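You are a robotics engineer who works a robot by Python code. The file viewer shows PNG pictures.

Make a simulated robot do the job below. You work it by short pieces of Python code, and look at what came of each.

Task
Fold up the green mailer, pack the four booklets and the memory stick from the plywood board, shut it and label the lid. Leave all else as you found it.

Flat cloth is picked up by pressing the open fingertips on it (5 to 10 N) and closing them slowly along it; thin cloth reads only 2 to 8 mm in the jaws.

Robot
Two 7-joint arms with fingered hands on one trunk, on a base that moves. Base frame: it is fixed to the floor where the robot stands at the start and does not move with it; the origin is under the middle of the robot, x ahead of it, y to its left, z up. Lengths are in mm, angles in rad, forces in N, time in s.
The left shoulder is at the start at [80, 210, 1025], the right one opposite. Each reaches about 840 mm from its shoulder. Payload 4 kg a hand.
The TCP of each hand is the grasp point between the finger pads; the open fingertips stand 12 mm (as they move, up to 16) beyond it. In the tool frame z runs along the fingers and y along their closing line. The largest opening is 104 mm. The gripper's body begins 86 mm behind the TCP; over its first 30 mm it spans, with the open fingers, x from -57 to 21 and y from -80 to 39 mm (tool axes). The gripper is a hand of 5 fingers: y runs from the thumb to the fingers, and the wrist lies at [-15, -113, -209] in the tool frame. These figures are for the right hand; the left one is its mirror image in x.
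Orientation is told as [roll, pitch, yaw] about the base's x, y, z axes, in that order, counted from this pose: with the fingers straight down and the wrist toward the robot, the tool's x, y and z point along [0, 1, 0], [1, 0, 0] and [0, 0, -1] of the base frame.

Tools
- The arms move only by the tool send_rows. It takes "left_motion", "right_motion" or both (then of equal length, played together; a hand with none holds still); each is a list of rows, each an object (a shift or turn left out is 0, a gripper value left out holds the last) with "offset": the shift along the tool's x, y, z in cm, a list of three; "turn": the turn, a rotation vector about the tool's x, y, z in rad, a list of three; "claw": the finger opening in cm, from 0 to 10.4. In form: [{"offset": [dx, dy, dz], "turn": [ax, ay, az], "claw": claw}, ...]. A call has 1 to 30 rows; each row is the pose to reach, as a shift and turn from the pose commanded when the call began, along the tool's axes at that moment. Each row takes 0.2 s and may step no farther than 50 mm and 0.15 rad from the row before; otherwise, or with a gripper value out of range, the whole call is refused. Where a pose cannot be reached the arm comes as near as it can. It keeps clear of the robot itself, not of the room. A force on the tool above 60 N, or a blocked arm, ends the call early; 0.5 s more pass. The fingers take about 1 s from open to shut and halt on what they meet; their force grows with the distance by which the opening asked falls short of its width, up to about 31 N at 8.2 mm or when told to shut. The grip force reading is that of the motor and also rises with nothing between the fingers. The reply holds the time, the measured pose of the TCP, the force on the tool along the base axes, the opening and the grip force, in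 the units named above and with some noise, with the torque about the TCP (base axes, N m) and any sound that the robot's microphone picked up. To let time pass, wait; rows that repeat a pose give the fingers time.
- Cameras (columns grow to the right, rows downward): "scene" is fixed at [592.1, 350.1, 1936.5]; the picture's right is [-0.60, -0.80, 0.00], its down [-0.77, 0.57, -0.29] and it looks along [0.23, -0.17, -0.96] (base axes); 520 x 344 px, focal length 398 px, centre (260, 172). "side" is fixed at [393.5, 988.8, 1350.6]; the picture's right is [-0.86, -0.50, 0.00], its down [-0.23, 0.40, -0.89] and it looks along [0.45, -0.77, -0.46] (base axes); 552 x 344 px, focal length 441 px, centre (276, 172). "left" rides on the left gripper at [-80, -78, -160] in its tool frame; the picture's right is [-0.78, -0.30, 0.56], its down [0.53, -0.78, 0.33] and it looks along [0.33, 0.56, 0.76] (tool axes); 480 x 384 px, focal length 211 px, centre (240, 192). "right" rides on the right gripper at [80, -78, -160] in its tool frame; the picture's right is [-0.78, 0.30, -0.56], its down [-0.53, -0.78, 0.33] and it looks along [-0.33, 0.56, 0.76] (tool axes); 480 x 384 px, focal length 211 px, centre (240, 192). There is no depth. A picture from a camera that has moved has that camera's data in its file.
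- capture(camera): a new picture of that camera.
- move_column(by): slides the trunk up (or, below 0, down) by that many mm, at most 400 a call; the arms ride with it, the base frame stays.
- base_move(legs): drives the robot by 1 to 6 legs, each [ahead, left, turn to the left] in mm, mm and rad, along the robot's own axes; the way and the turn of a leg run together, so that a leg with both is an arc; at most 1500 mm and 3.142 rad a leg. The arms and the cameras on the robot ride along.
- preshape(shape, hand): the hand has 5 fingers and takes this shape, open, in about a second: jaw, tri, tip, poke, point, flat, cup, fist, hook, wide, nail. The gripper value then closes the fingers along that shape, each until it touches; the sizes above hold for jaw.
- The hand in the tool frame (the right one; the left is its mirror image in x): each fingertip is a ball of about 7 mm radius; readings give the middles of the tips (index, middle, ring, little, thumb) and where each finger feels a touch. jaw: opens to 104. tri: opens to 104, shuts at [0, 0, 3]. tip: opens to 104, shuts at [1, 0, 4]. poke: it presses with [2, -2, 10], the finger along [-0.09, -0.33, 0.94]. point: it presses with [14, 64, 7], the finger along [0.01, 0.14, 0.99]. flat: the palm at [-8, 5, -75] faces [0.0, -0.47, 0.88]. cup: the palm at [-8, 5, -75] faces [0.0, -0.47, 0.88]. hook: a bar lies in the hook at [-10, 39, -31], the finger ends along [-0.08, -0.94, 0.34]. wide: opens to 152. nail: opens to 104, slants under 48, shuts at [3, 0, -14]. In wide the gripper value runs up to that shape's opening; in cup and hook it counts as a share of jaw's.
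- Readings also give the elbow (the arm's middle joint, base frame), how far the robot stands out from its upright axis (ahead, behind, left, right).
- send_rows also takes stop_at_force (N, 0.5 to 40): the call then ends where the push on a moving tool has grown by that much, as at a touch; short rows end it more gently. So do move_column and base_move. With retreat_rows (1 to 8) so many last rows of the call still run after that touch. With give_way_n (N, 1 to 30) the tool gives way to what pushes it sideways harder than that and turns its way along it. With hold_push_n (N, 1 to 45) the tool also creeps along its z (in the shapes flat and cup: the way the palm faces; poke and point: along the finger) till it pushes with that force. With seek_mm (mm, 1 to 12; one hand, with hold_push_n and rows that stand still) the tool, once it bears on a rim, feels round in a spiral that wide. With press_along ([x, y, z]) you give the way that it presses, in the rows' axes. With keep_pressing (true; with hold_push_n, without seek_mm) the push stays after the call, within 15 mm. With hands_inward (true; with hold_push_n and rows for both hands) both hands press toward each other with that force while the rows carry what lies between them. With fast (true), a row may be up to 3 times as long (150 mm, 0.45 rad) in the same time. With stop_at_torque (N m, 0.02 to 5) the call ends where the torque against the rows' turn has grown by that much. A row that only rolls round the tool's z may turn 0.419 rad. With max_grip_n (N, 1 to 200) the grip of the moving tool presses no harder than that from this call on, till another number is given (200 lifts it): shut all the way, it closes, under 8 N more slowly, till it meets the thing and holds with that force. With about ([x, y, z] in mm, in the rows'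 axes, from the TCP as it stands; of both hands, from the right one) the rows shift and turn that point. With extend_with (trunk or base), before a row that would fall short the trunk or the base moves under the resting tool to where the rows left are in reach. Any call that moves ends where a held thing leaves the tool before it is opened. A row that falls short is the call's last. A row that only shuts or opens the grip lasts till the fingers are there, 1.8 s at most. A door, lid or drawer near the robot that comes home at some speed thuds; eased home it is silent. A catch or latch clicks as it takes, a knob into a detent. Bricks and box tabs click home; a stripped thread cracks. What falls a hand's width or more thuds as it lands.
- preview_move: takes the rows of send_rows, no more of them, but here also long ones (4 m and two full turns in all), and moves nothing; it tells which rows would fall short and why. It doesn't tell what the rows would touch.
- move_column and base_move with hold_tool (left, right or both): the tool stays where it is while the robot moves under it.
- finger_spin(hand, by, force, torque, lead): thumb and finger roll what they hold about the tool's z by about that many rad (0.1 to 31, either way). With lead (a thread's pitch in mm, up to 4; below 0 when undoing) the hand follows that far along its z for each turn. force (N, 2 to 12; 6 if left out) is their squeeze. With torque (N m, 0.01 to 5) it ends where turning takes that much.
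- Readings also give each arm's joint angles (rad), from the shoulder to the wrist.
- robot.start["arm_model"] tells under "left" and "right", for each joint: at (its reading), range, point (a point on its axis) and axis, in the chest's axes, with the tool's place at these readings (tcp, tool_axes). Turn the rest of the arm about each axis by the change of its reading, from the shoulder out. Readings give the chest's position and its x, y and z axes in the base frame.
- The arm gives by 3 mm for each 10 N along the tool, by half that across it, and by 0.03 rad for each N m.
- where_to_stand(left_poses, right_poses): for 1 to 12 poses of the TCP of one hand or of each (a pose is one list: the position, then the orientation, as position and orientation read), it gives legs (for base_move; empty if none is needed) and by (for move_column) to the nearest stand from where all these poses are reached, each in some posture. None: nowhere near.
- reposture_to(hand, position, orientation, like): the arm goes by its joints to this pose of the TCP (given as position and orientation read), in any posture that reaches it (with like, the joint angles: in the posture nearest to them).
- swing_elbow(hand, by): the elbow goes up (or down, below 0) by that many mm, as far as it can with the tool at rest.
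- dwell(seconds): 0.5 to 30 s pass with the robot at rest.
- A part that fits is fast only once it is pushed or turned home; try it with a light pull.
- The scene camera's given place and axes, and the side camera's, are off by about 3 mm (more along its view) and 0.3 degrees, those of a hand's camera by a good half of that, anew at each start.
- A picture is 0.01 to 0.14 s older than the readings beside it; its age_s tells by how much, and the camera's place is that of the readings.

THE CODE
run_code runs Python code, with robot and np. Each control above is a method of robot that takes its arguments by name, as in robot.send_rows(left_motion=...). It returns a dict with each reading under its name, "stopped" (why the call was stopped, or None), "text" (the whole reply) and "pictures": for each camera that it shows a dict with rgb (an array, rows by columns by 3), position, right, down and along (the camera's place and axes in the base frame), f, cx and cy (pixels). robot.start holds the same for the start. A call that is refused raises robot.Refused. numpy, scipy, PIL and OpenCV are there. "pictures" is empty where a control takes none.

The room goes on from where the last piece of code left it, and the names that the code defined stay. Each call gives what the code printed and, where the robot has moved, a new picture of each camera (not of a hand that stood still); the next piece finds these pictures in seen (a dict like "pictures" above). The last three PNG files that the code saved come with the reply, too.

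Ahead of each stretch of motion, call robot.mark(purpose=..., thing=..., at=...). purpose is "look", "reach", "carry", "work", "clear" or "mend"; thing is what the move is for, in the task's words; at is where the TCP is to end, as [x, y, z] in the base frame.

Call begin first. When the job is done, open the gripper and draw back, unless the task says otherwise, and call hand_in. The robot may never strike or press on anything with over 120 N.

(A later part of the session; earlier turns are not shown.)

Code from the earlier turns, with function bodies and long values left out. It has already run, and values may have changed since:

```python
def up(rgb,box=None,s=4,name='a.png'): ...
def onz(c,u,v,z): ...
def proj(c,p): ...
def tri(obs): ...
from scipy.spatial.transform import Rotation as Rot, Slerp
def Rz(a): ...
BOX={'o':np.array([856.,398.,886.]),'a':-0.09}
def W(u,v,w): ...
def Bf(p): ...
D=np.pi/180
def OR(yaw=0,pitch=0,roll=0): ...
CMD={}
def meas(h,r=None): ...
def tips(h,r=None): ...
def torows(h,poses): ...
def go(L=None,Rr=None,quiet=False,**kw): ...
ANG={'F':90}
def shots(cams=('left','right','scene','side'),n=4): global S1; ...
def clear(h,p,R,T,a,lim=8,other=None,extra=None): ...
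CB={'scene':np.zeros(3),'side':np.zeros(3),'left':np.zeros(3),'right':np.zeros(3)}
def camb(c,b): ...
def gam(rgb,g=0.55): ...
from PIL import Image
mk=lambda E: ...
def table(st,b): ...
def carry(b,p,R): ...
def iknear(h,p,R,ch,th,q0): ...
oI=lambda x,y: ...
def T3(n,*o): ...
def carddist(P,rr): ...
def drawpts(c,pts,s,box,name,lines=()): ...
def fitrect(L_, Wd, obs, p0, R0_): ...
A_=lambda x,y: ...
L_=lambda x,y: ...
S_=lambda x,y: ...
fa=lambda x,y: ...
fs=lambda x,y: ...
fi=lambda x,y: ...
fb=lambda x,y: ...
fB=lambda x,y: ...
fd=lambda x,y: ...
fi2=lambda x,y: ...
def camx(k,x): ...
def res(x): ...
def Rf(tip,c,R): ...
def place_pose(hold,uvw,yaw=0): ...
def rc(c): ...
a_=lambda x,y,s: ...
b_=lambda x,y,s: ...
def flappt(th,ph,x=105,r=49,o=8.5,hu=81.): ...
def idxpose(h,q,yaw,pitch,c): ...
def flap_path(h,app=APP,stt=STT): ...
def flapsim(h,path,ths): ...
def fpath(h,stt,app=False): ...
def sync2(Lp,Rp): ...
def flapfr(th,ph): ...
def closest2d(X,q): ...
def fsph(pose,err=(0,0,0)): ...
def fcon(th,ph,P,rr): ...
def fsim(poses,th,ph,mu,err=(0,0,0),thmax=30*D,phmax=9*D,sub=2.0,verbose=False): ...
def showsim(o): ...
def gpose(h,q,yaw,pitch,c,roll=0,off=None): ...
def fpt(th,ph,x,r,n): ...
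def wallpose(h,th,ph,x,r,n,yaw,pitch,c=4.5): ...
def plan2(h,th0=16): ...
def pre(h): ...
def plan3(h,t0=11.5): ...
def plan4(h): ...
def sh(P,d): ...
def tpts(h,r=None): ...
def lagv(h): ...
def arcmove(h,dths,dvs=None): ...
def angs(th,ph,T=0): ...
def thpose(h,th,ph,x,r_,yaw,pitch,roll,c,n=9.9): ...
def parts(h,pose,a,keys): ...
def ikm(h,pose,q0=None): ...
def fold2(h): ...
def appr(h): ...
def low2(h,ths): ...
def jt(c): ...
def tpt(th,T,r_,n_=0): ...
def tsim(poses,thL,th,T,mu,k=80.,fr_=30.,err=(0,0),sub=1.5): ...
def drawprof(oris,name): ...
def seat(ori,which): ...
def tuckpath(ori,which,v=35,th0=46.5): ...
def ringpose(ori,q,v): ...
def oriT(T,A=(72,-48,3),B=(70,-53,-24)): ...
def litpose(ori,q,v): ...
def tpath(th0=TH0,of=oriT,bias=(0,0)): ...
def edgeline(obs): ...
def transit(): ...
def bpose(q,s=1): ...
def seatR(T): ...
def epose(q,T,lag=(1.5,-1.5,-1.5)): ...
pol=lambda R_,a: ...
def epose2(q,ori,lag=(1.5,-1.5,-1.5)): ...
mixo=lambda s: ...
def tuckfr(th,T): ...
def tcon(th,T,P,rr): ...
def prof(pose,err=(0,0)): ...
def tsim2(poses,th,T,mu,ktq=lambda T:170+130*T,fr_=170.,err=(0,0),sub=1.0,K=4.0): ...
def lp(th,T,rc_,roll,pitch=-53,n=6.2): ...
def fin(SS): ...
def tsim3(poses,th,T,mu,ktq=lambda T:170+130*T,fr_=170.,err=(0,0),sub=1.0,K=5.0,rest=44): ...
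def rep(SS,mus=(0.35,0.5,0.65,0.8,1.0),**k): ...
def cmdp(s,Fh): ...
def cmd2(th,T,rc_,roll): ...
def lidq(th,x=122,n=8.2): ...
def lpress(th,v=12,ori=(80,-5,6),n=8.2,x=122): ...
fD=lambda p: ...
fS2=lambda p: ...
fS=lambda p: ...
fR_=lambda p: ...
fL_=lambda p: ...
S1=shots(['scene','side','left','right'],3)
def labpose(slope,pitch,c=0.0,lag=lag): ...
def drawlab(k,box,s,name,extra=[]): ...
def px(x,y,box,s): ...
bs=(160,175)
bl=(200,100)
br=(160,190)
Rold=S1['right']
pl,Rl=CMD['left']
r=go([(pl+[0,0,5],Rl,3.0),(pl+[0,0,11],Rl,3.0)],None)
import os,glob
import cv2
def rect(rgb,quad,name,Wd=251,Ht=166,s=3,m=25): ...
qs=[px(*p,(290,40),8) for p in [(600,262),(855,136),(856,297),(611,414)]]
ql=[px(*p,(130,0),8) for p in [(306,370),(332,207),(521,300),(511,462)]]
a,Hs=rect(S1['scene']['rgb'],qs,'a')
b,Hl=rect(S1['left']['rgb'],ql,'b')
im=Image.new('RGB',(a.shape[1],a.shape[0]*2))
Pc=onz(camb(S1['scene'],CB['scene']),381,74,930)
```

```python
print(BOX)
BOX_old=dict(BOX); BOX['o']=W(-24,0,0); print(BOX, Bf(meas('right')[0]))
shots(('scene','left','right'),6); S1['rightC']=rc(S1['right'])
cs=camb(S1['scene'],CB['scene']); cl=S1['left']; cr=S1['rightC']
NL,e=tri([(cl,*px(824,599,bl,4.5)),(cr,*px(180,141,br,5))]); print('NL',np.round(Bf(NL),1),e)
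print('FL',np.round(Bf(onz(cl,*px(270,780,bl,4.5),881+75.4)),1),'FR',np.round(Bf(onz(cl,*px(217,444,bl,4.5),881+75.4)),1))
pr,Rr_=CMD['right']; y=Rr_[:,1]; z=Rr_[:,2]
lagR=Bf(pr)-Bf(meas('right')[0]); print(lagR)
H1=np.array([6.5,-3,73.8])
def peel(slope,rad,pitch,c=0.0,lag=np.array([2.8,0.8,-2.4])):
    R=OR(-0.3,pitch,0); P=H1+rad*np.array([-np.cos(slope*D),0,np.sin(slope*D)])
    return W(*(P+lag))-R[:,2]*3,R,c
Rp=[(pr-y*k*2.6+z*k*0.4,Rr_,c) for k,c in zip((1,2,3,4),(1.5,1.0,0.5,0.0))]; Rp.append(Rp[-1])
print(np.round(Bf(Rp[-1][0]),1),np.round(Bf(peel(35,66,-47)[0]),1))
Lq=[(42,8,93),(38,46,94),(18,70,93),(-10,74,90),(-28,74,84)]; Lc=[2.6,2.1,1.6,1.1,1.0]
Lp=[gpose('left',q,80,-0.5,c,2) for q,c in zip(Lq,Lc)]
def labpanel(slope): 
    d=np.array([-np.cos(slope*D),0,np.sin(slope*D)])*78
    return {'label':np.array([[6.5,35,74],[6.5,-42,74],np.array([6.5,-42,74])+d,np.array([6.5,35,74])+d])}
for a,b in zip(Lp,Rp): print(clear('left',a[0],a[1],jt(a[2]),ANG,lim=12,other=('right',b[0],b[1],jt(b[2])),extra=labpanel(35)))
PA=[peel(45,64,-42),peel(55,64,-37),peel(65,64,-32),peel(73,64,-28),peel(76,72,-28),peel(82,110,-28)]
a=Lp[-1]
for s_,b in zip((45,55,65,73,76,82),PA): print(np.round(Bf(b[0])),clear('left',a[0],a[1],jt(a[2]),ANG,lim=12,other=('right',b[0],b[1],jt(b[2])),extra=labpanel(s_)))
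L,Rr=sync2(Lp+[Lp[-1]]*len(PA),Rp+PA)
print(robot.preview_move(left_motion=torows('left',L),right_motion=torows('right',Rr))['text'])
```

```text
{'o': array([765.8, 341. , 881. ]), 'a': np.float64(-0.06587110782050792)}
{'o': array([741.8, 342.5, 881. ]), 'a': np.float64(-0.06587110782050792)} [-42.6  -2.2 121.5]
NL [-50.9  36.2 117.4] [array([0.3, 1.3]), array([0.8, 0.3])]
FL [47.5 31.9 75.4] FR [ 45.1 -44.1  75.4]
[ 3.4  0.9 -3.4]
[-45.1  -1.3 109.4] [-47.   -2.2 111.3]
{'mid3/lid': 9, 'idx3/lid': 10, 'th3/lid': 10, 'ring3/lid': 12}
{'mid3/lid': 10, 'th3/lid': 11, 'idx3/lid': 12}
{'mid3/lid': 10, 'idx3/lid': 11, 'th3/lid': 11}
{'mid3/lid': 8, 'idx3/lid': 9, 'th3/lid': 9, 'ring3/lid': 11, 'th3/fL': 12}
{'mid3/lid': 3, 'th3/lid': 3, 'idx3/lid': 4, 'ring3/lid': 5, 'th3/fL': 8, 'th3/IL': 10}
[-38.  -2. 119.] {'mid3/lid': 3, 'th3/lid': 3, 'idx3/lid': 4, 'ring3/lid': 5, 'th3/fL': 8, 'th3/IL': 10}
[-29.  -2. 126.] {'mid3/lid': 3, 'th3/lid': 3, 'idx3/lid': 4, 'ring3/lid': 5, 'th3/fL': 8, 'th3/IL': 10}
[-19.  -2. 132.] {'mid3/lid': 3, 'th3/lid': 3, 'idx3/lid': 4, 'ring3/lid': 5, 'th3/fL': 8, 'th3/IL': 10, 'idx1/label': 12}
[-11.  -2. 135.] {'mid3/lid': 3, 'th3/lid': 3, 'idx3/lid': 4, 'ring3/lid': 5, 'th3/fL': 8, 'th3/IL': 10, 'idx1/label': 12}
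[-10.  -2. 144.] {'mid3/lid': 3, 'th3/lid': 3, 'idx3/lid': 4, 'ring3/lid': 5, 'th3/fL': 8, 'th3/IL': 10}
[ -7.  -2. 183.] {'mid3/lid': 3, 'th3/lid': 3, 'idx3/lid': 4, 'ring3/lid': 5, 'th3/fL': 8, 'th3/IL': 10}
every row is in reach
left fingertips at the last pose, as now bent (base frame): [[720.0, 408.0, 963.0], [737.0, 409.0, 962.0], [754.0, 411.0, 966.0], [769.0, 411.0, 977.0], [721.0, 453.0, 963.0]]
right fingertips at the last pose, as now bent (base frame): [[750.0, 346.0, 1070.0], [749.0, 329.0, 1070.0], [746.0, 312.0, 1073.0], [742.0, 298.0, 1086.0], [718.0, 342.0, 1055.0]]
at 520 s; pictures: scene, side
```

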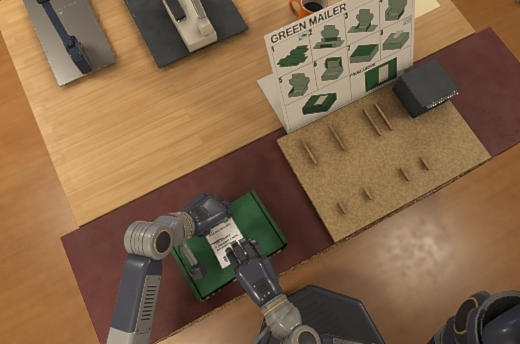

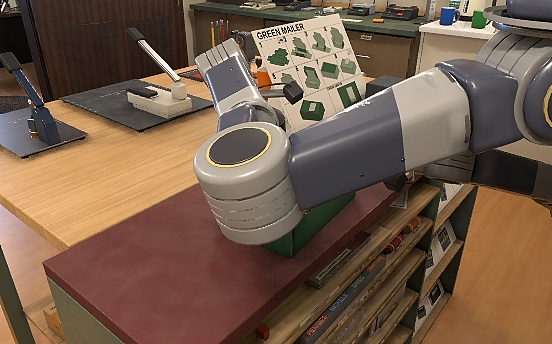

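```python
Rp=[(pr-y*k*2.6+z*k*1.0,Rr_,c) for k,c in zip((1,2,3,4),(1.5,1.0,0.5,0.0))]; Rp.append(Rp[-1])
Lq[-1]=(-28,73,84)
Lp=[gpose('left',q,80,-0.5,c,2) for q,c in zip(Lq,Lc)]
L,Rr=sync2(Lp,Rp)
robot.mark(purpose='mend',thing='label',at=[round(float(x)) for x in Rp[-1][0]])
r=go(L,Rr,max_grip_n=8)
pl,Rl=CMD['left']
r=go([(pl,Rl,1.0)]*5,None,hold_push_n=12,keep_pressing=True)
print(np.round([Bf(t) for t in tips('left')],1),tpts('left')); print(tpts('right'),r['right_gripper_force'],r['right_width'])
shots(('scene','left','right'),6); S1['rightC']=rc(S1['right'])
up(gam(S1['right']['rgb'],0.6),(100,150,300,310),5,'r.png')
up(S1['left']['rgb'],(180,20,460,300),3.6,'l.png')
```

```text
t 521.6 stopped: None
  left box [-25.   87.   84.8] ypr [-80.   -0.5  -1.9] F [-0.1  0.1  0.3] w 12.7 g 8.3 lag [ 1.  -1.1  2.8]
  right box [-46.1  -2.6 110.6] ypr [ -0.3 -46.8  -0.1] F [-0.3  0.2 -0.3] w 0.0 g 7.8 lag [ 2.7  1.2 -2.9]
  > right_touch: [[6.8, -1.0, 4.8], -, -, -, [-0.5, -2.3, 3.6]]
  > left joints allow a turn about the tool's z of: [2.618, -3.142]
  > right joints allow a turn about the tool's z of: [0.175, -0.524]
t 523.1 stopped: None
  left box [-25.8  84.9  83.7] ypr [-80.   -0.9  -1.7] F [-0.3 -1.7 13.8] w 8.3 g 0.0 lag [ 1.5  0.9 -4.2]
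  > left_mean force: [-0.23, -1.07, 10.88]
  > left_still pressing with: 12
  > left_touch: [[-2.4, 13.8, 12.8], [14.8, 7.1, 10.7], -, -, [-4.0, -14.7, 11.7]]
  > right_mean force: [0.64, 0.88, -0.12]
  > right_touch: [[5.7, 0.1, 4.8], [-12.2, -0.3, 3.3], -, -, [0.4, 0.2, 2.5]]
  > left joints allow a turn about the tool's z of: [2.618, -3.142]
[[-29.8  71.6  80.2]
 [-13.3  77.3  79.7]
 [  3.6  75.9  83.2]
 [ 19.4  77.8  94.6]
 [-27.6  96.3  80.9]] [array([-26.1,  70.6,  71.2]), array([-10.2,  80.2,  72.7]), None, None, array([-32.6,  98.4,  71.9])]
[array([-42.9,   3.1, 107.5]), array([-44.4, -14.8, 108.3]), None, None, array([-44.6,  -2.2, 109.1])] 7.9 0.0
at 523 s; pictures: scene, right, left, side, r.png, l.png
```

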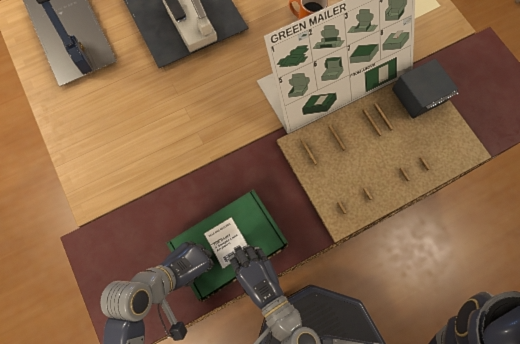

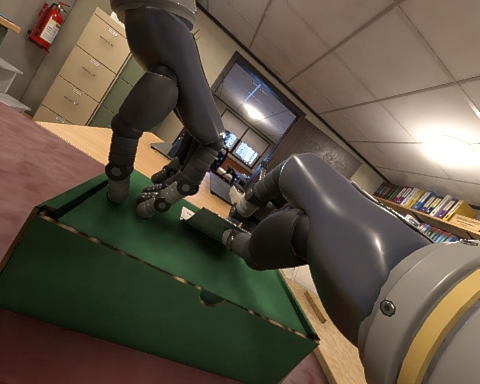

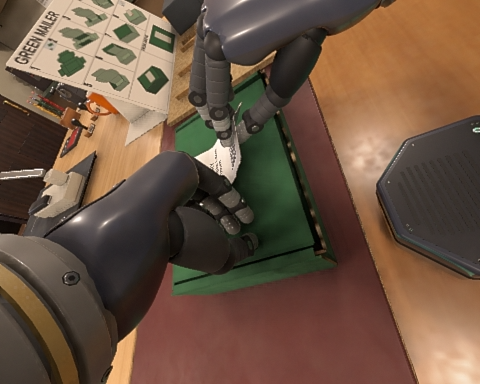

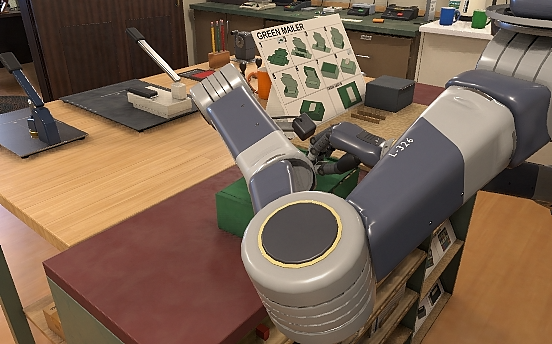

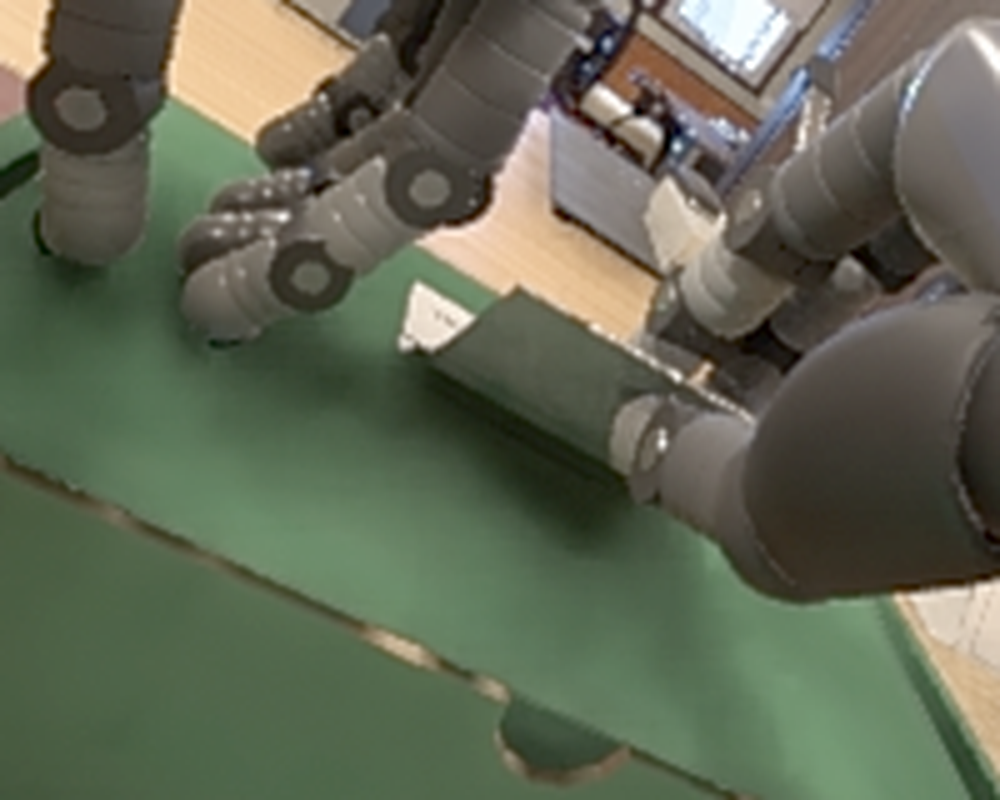

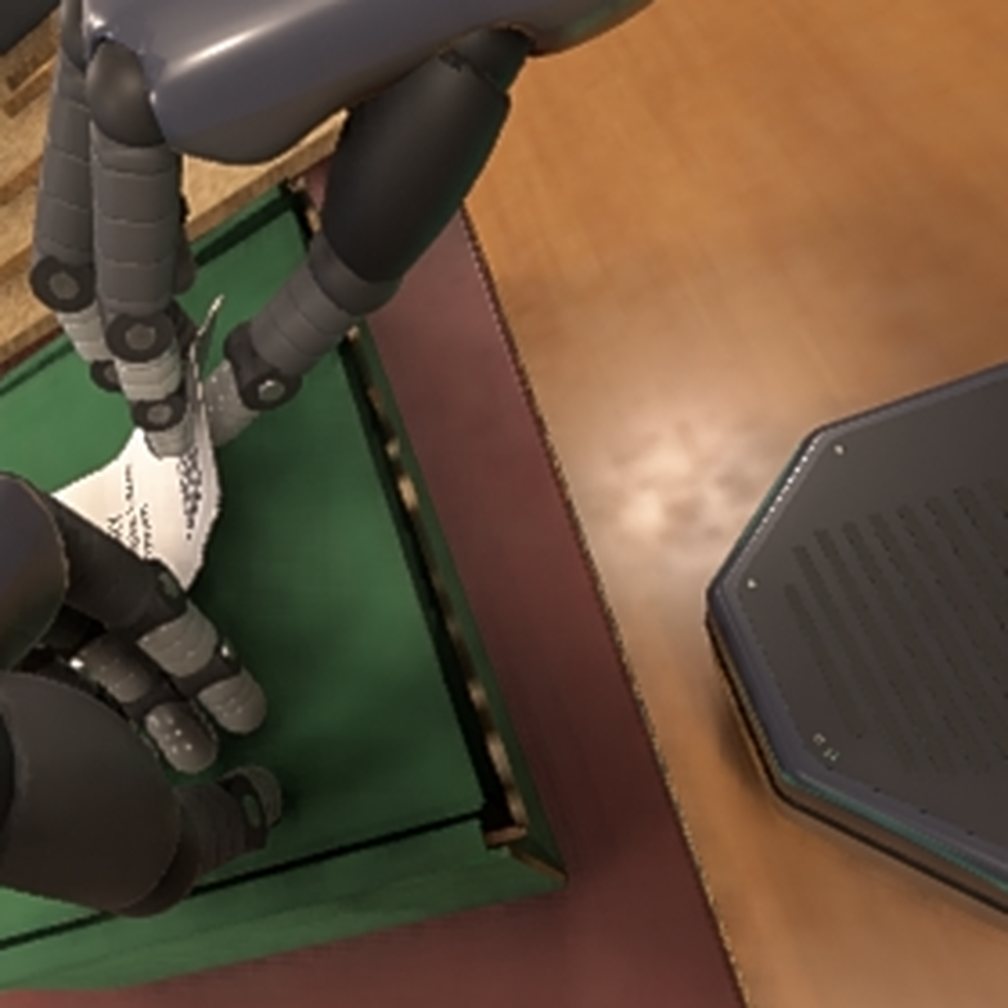

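```python
PA=[peel(43,61.5,-43),peel(52,61.5,-38.5),peel(61,61.5,-34),peel(69,61.5,-30),peel(75,62,-28)]+[peel(76+0.2*i,63+i,-28) for i in range(12)]
robot.mark(purpose='mend',thing='label',at=[round(float(x)) for x in PA[-1][0]])
r=go(None,PA,stop_at_force=4.5)
Pn=Bf(meas('right')[0]+meas('right')[1][:,2]*3); print('P',np.round(Pn,1),'rad',np.linalg.norm((Pn-H1)[[0,2]]),tpts('right'),r['left_wrist_force'],r['right_wrist_force'])
shots(('scene','left','right'),6); S1['rightC']=rc(S1['right'])
up(gam(S1['right']['rgb'],0.6),(80,150,300,340),4.5,'r.png')
up(S1['left']['rgb'],(130,20,380,270),4,'l.png')
```

```text
t 527.4 stopped: None
  right box [ -9.7  -2.8 148.7] ypr [ -0.5 -27.9   0.2] F [ 0.  -0.1  0.3] w 0.0 g 7.8 lag [ 2.4  0.6 -2.2]
  > left_still pressing with: 12
  > left_touch: [[-1.7, 8.9, 11.1], [14.7, 4.8, 9.6], -, -, [-3.8, -8.4, 11.4]]
  > right_touch: [[4.6, 0.0, 2.9], [-11.7, 0.5, 3.3], -, -, [0.6, -0.5, 2.6]]
  > right joints allow a turn about the tool's z of: [1.745, -0.175]
P [ -8.3  -2.8 146. ] rad 73.74168363829148 [array([ -8.3,   1.8, 146.2]), array([ -7.8, -14.5, 146. ]), None, None, array([ -8.9,  -2.2, 146.2])] [0.3, 0.1, 13.8] [0.0, -0.1, 0.3]
at 527 s; pictures: scene, right, side, r.png, l.png
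```

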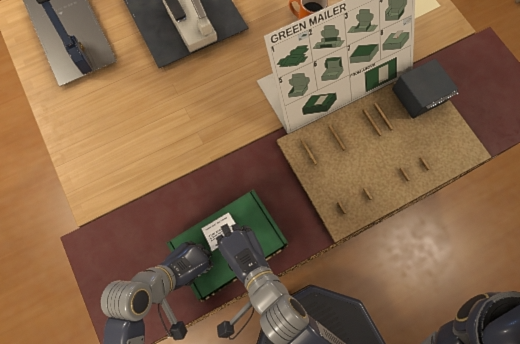

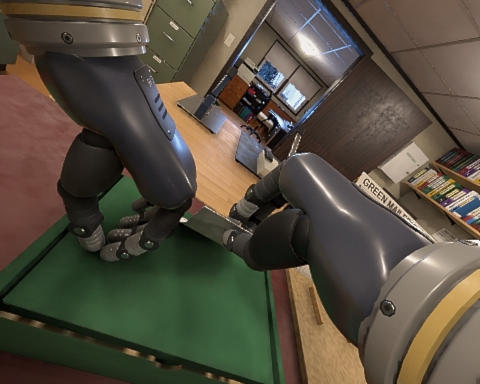

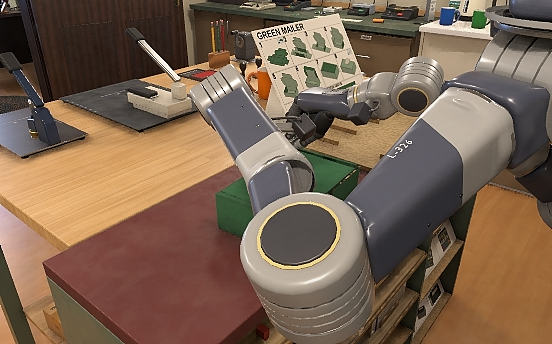

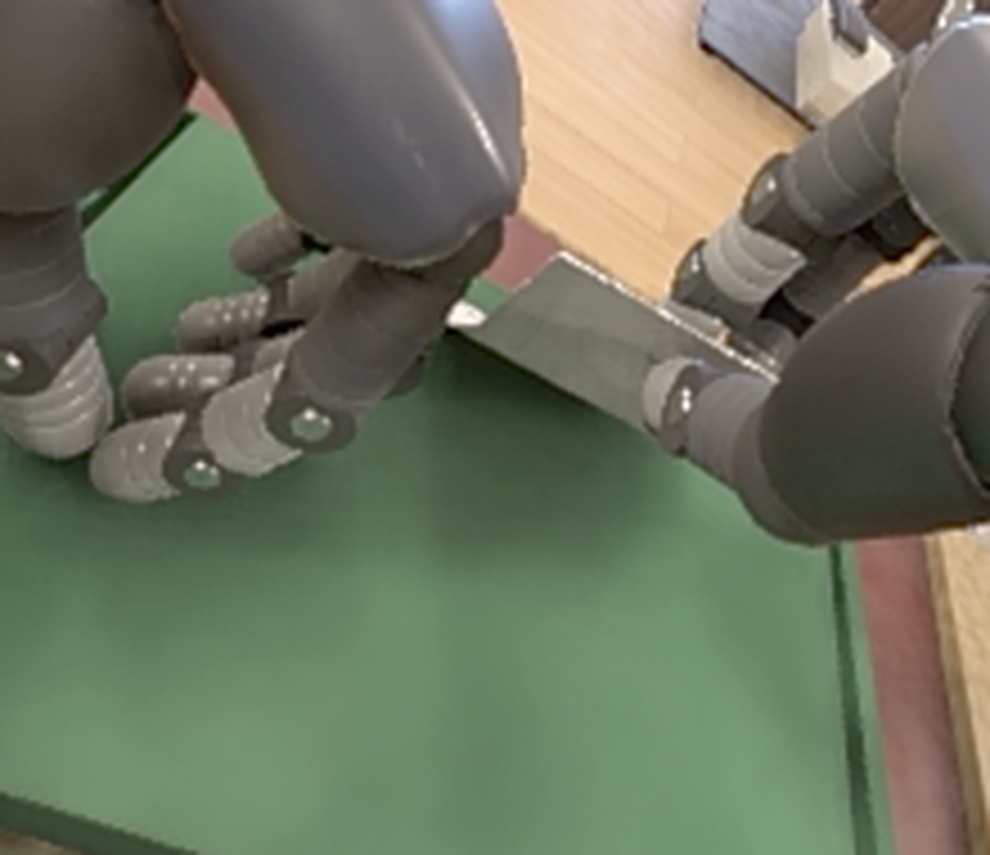

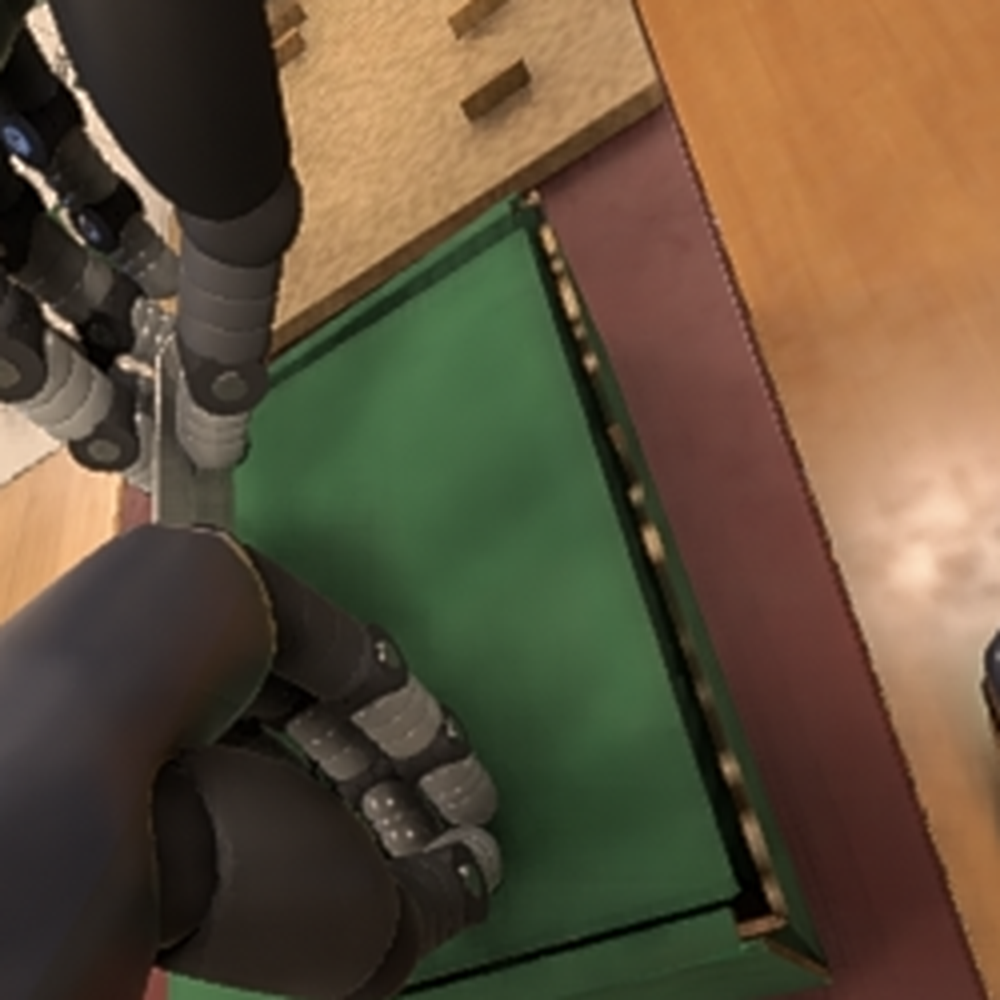

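```python
tgt=[(56.8,14.9,75.6),(56.8,-62.1,75.6),(-60.2,-62.1,71.5),(-60.2,14.9,71.5)]
lidc=[(-78.5,113,70.5),(-78.5,-118,70.5),(75.5,113,76.5),(75.5,-118,76.5)]
old=[(46,33,75.4),(46,-43,75.4),(6.5,34,74),(6.5,-42,74)]
shots(('scene','side','right'),10); S1['rightC']=rc(S1['right'])
drawlab('scene',(160,175,300,310),7,'s.png',lidc+old)
drawlab('side',(240,90,380,200),7,'d.png',lidc+old)
c=S1['rightC']; S1['rightG']=dict(c,rgb=gam(c['rgb'],0.6)); CB['rightG']=np.zeros(3)
drawlab('rightG',(150,180,290,300),7,'r.png',lidc+old)
```

```text
at 527 s; pictures: s.png, d.png, r.png
```

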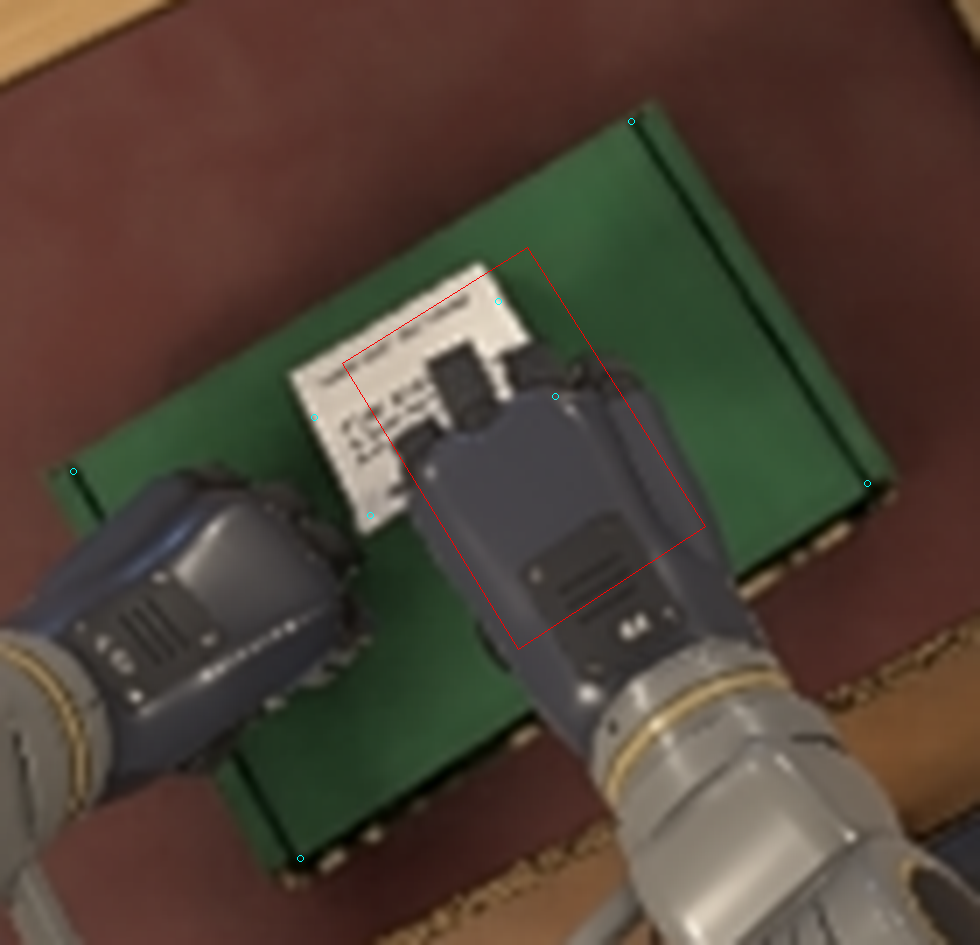

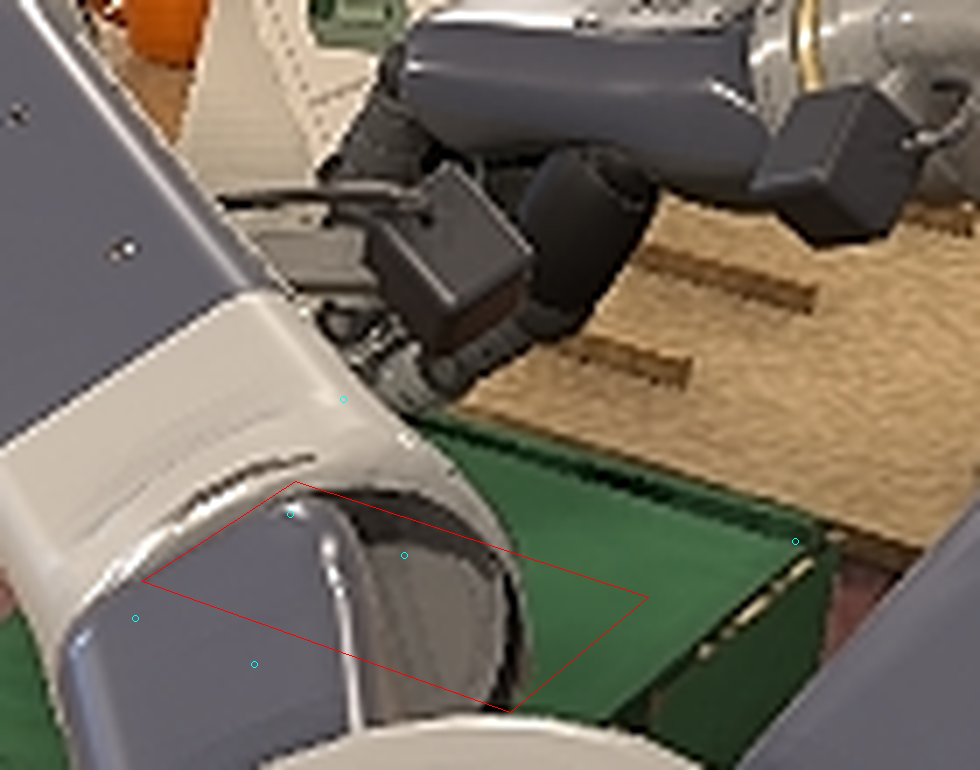

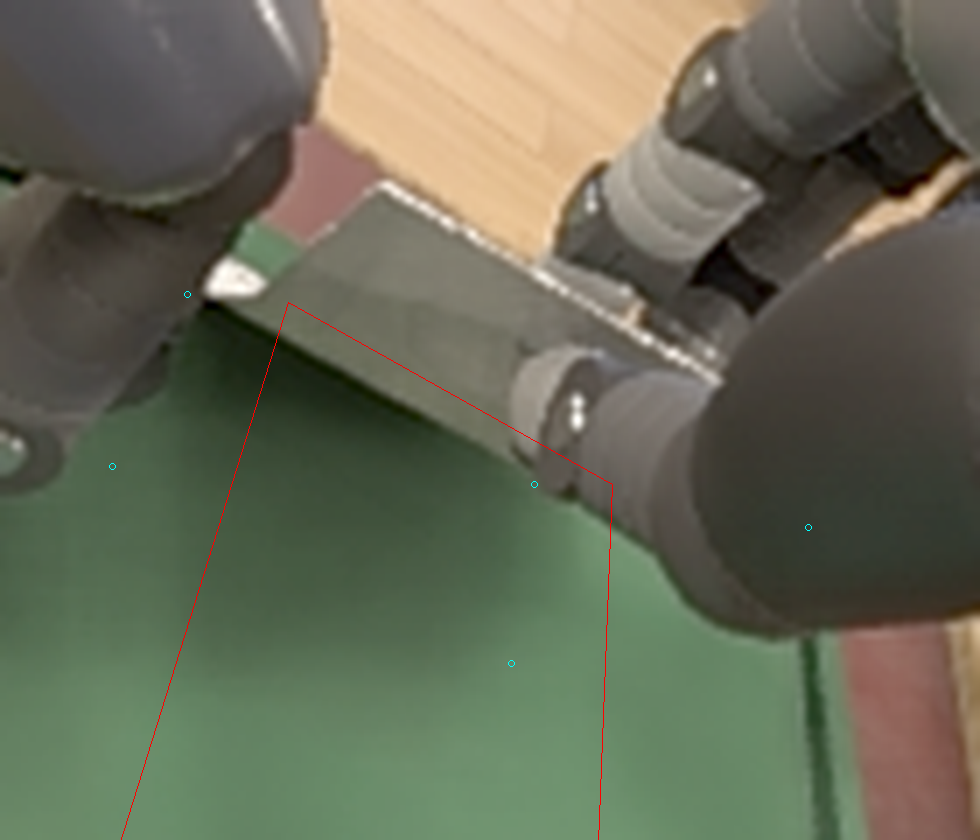

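```python
cs=camb(S1['scene'],CB['scene']); cr=S1['rightC']
NL,e=tri([(cr,*px(382,182,(150,180),7)),(cs,*px(365,533,bs,7))]); print('NL',np.round(Bf(NL),1),e)
p,R=meas('right'); print('NL in tool',np.round(R.T@(NL-p),1))
print('FL',np.round(Bf(onz(cs,*px(291,372,bs,7),881+76)),1),'FR',np.round(Bf(onz(cs,*px(483,264,bs,7),881+76)),1))
print('box',[np.round(Bf(onz(cs,*px(*q,bs,7),881+77)),1) for q in [(46,472),(652,100),(900,480),(276,882)]])
F=np.array([56.8,-23.6,75.6])
def labpose2(slope,pitch,c=0.0,lag=np.array([2.4,0.7,-2.1]),Lt=31.0,yaw=1.6):
    B=F+76.5*np.array([-np.cos(slope*D),0,np.sin(slope*D)]); ts=(89.4+pitch)*D
    T=B+Lt*np.array([-np.cos(ts),0,np.sin(ts)])
    return W(*(T+lag)),OR(yaw,pitch,0),c
p1=(W(-14,-14,149),OR(0.8,-33,0),0.0)
Rp=[p1]+[labpose2(*a) for a in [(35,-39),(27,-43),(19,-46),(12,-47),(6,-47),(2,-47)]]
Lq=[(-26,72,88),(-16,70,97),(0,62,107),(14,42,114),(16,8,110),(12,-26,100),(9,-44,91)]; Lc=[1.0,1.3,1.7,2.2,2.6,3.0,3.0]
Lp=[gpose('left',q,80,-0.5,c,2) for q,c in zip(Lq,Lc)]
for a,b,s_ in zip(Lp,Rp,(40,35,27,19,12,6,2)):
    B=F+76.5*np.array([-np.cos(s_*D),0,np.sin(s_*D)]); e_=np.array([0,38.5,0]); T=Bf(b[0])+[-8,0,8]
    ex={'body':np.array([F+e_,F-e_,B-e_,B+e_]),'tab':np.array([B+e_,B-e_,T-e_,T+e_])}
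    print(np.round(Bf(b[0]),1),{k:v for k,v in clear('left',a[0],a[1],jt(a[2]),ANG,lim=9,other=('right',b[0],b[1],jt(0)),extra=ex).items()})
L,Rr=sync2(Lp,Rp)
print(robot.preview_move(left_motion=torows('left',L),right_motion=torows('right',Rr))['text'])
```

```text
NL [ -9.5  35.8 155.6] [array([0.7, 0.8]), array([-0.4,  0.1])]
NL in tool [38.6  3.1 -6. ]
FL [64.3 31.7 76. ] FR [ 60.3 -45.4  76. ]
box [array([ 80.5, 121.2,  77. ]), array([  78. , -128.5,   77. ]), array([ -84.1, -127.3,   77. ]), array([-80.8, 123. ,  77. ])]
[-14. -14. 149.] {'mid3/lid': 6, 'th3/lid': 7, 'idx3/lid': 8}
[-23.2 -22.9 141.3] {}
[-30.3 -22.9 130.7] {}
[-35.7 -22.9 119.7] {}
[-38.5 -22.9 110.3] {}
[-39.8 -22.9 102.4] {}
[-40.1 -22.9  97.1] {'mid3/body': 5, 'th3/body': 5, 'idx3/body': 6, 'mid3/lid': 8, 'th3/lid': 9}
every row is in reach
left fingertips at the last pose, as now bent (base frame): [[746.0, 312.0, 970.0], [763.0, 315.0, 971.0], [780.0, 311.0, 972.0], [796.0, 311.0, 984.0], [749.0, 327.0, 972.0]]
right fingertips at the last pose, as now bent (base frame): [[705.0, 327.0, 981.0], [705.0, 311.0, 983.0], [698.0, 294.0, 980.0], [690.0, 281.0, 990.0], [696.0, 322.0, 975.0]]
at 527 s; pictures: scene, side
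```

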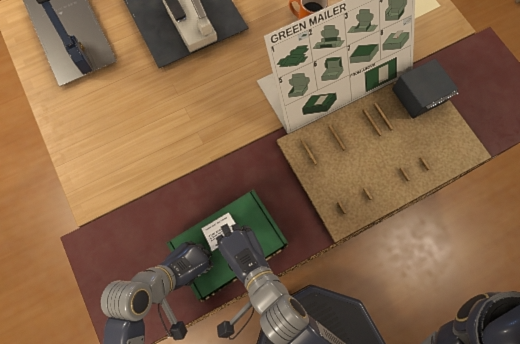

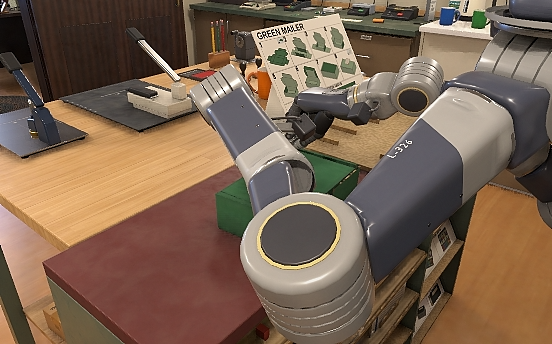

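```python
def labpose2(slope,pitch,c=0.0,lag=np.array([2.4,0.7,-2.1]),Lt=32.3,dy=2.0):
    B=F+76.8*np.array([-np.cos(slope*D),0,np.sin(slope*D)]); ts=(89.4+pitch)*D
    T=B+Lt*np.array([-np.cos(ts),0,np.sin(ts)])
    return W(*(T+lag)),OR(-0.4,pitch,0)@Rot.from_rotvec([0,dy*D,0]).as_matrix(),c
p1=(W(-14,-14,149),OR(-0.4,-33,0)@Rot.from_rotvec([0,1*D,0]).as_matrix(),0.0)
Rp=[p1]+[labpose2(*a) for a in [(35,-39),(27,-43),(19,-46),(12,-47),(6,-47),(2,-47)]]
print(np.round(Rz(-BOX['a'])@Rp[-1][1][:,2],3))
L,Rr=sync2(Lp,Rp)
robot.mark(purpose='mend',thing='label',at=[round(float(x)) for x in Rp[-1][0]])
r=go(L,Rr)
print(np.round([Bf(t) for t in tips('left')],1))
shots(('scene','left','right'),6); S1['rightC']=rc(S1['right'])
drawlab('scene',(160,175,300,310),7,'s.png',lidc); drawlab('left',(130,60,420,350),3.5,'l.png',lidc); drawlab('rightC',(0,130,340,384),3.1,'r.png',lidc)
```

```text
[ 0.7  0.  -0.7]
t 529.3 stopped: None
  left box [ 11.5 -21.6  91.5] ypr [-80.2  -0.3  -2.1] F [-0.1  0.3 -0.8] w 30.0 g 0.0 lag [-0.3  0.2  2.8]
  right box [-43.  -23.7 100. ] ypr [ -0.3 -46.8   2.2] F [-0.2 -0.3  1.6] w 0.0 g 8.0 lag [ 1.6  0.8 -2. ]
  > right_touch: [[5.6, 0.2, 2.7], [-10.7, -0.5, 1.9], -, -, [-0.4, 0.5, 3.1]]
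  > left joints allow a turn about the tool's z of: [2.443, -3.316]
  > right joints allow a turn about the tool's z of: [0.524, -0.873]
[[  9.8 -44.2  87.4]
 [ 26.1 -42.2  87.5]
 [ 42.3 -38.7  91. ]
 [ 58.6 -39.  101.7]
 [  7.3   0.9  88.8]]
at 529 s; pictures: scene, right, left, side, s.png, l.png, r.png
```

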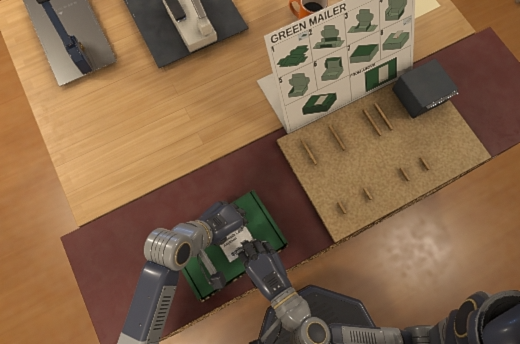

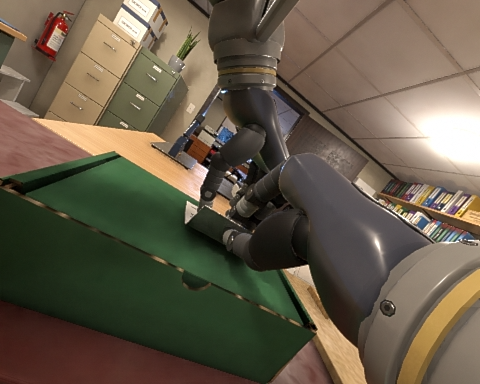

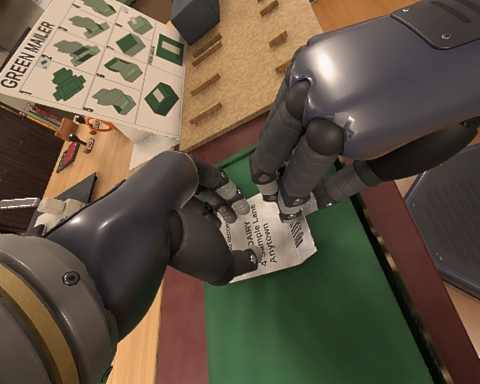

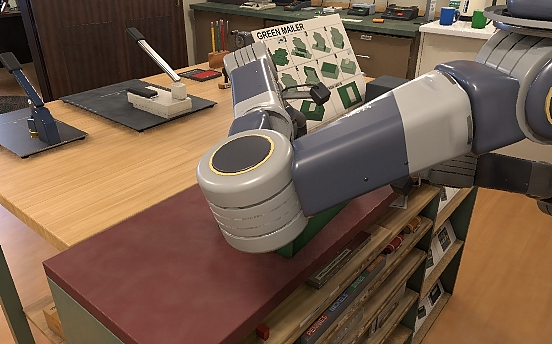

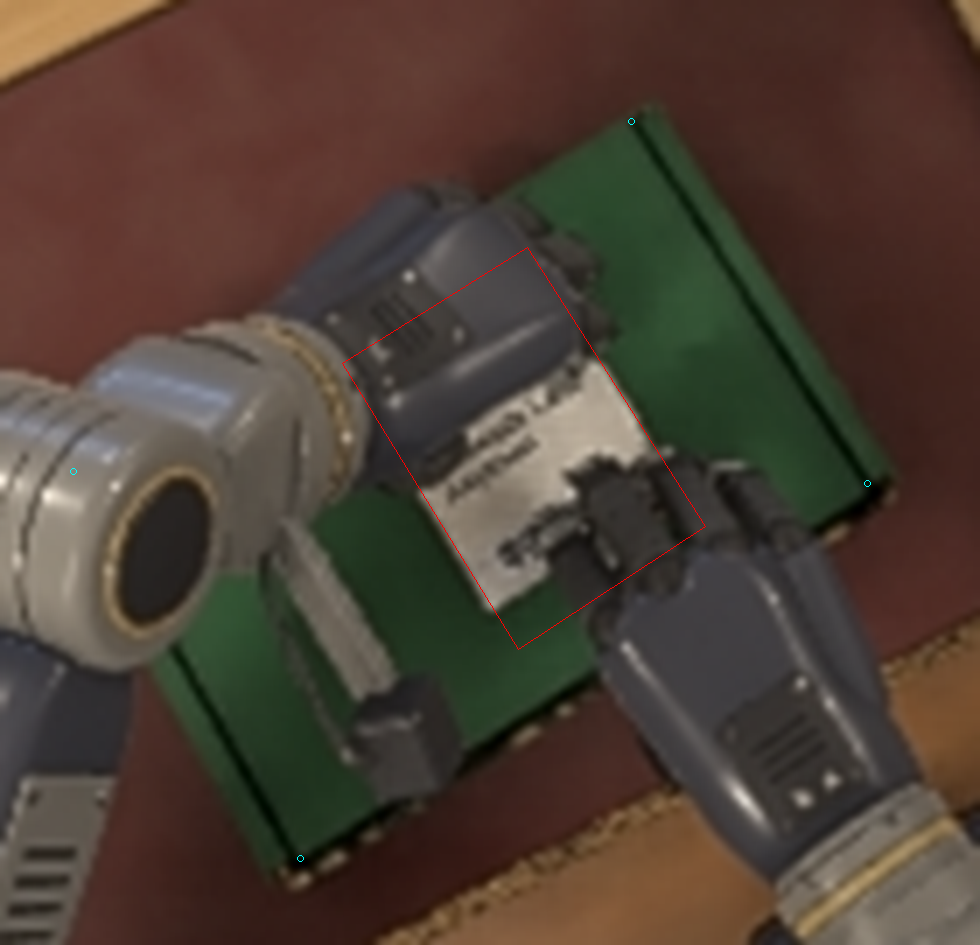

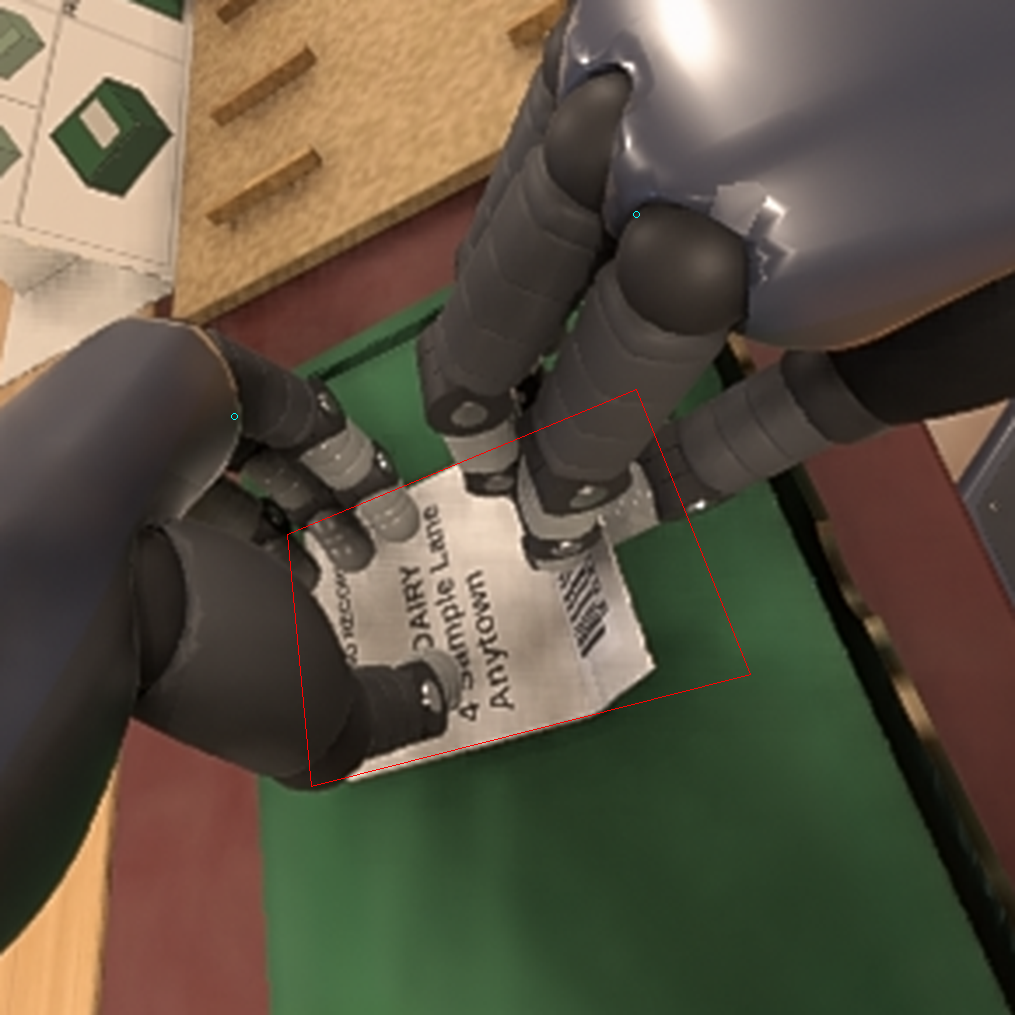

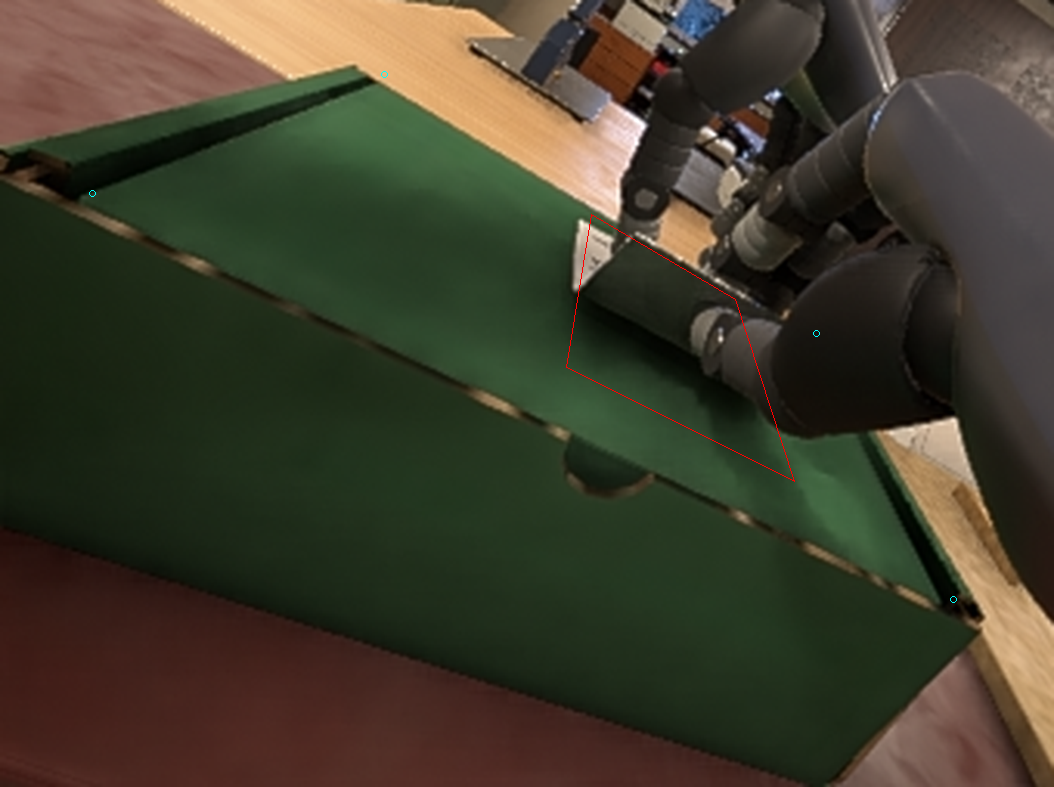

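```python
pl,Rl=CMD['left']
robot.mark(purpose='work',thing='label',at=[round(float(x)) for x in pl+[0,0,-8]])
r=go([(pl+[0,0,-2],Rl,3.0),(pl+[0,0,-4],Rl,3.0)]+[(pl+[0,0,-4],Rl,3.0)]*4,None,hold_push_n=12,keep_pressing=True)
print(np.round([Bf(t) for t in tips('left')],1)); print(tpts('left'))
pr,Rr_=CMD['right']; y=Rr_[:,1]; z=Rr_[:,2]
robot.mark(purpose='clear',thing='label',at=[round(float(x)) for x in pr+y*7])
r=go(None,[(pr+y*1,Rr_,1.0),(pr+y*4,Rr_,2.0),(pr+y*7,Rr_,2.4)]+[(pr+y*7,Rr_,2.4)]*5)
print(r['right_fingertips'],r.get('right_mean force'),r.get('left_mean force'))
shots(('scene','left','right'),6); S1['rightC']=rc(S1['right'])
drawlab('left',(170,90,400,320),4.4,'l.png',lidc); c=S1['rightC']; S1['rightG']=dict(c,rgb=gam(c['rgb'],0.6)); drawlab('rightG',(150,180,290,300),7,'r.png',lidc)
```

```text
t 531.0 stopped: None
  left box [ 11.7 -23.   85.5] ypr [-80.2  -0.6  -1.8] F [-0.8  0.   8.4] w 27.8 g 3.2 lag [-0.7  1.5 -2.5]
  > left_mean force: [-0.06, 0.49, 12.24]
  > left_still pressing with: 12
  > left_touch: [-, [15.2, 18.1, 11.9], -, -, [-2.9, -17.1, 11.2]]
  > right_mean force: [0.43, 0.39, -1.04]
  > right_touch: [[4.0, 0.2, 3.2], [-11.5, -0.2, 2.1], -, -, [-0.6, -0.5, 4.1]]
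  > left joints allow a turn about the tool's z of: [2.443, -3.316]
[[  9.1 -40.1  82.6]
 [ 26.4 -40.8  82.6]
 [ 42.5 -40.1  85.3]
 [ 58.7 -40.3  96. ]
 [  8.5  -8.7  84.6]]
[None, array([ 29.4, -38.5,  73.3]), None, None, array([ 5.6, -6.8, 74.2])]
t 533.3 stopped: None
  right box [-37.9 -23.6 104.1] ypr [ -0.3 -46.8   2.2] F [ 0.8  0.6 -0.3] w 26.1 g 0.1 lag [ 1.2  0.6 -1. ]
  > left_mean force: [0.53, -1.78, 11.56]
  > left_still pressing with: 12
  > left_touch: [[-5.6, 21.8, 10.8], [15.2, 17.3, 10.2], -, -, [-4.7, -20.3, 10.5]]
  > right_mean force: [0.84, 0.53, -0.51]
  > right_touch: [-, -, -, -, [0.4, -14.0, 2.3]]
  > right joints allow a turn about the tool's z of: [0.524, -0.873]
[[6.6, 18.9, 4.1], [-12.0, 19.5, 3.2], [-27.9, 20.0, -0.6], [-42.3, 20.8, -12.4], [-0.4, -21.0, 2.5]] [0.84, 0.53, -0.51] [0.53, -1.78, 11.56]
at 533 s; pictures: scene, right, left, side, l.png, r.png
```

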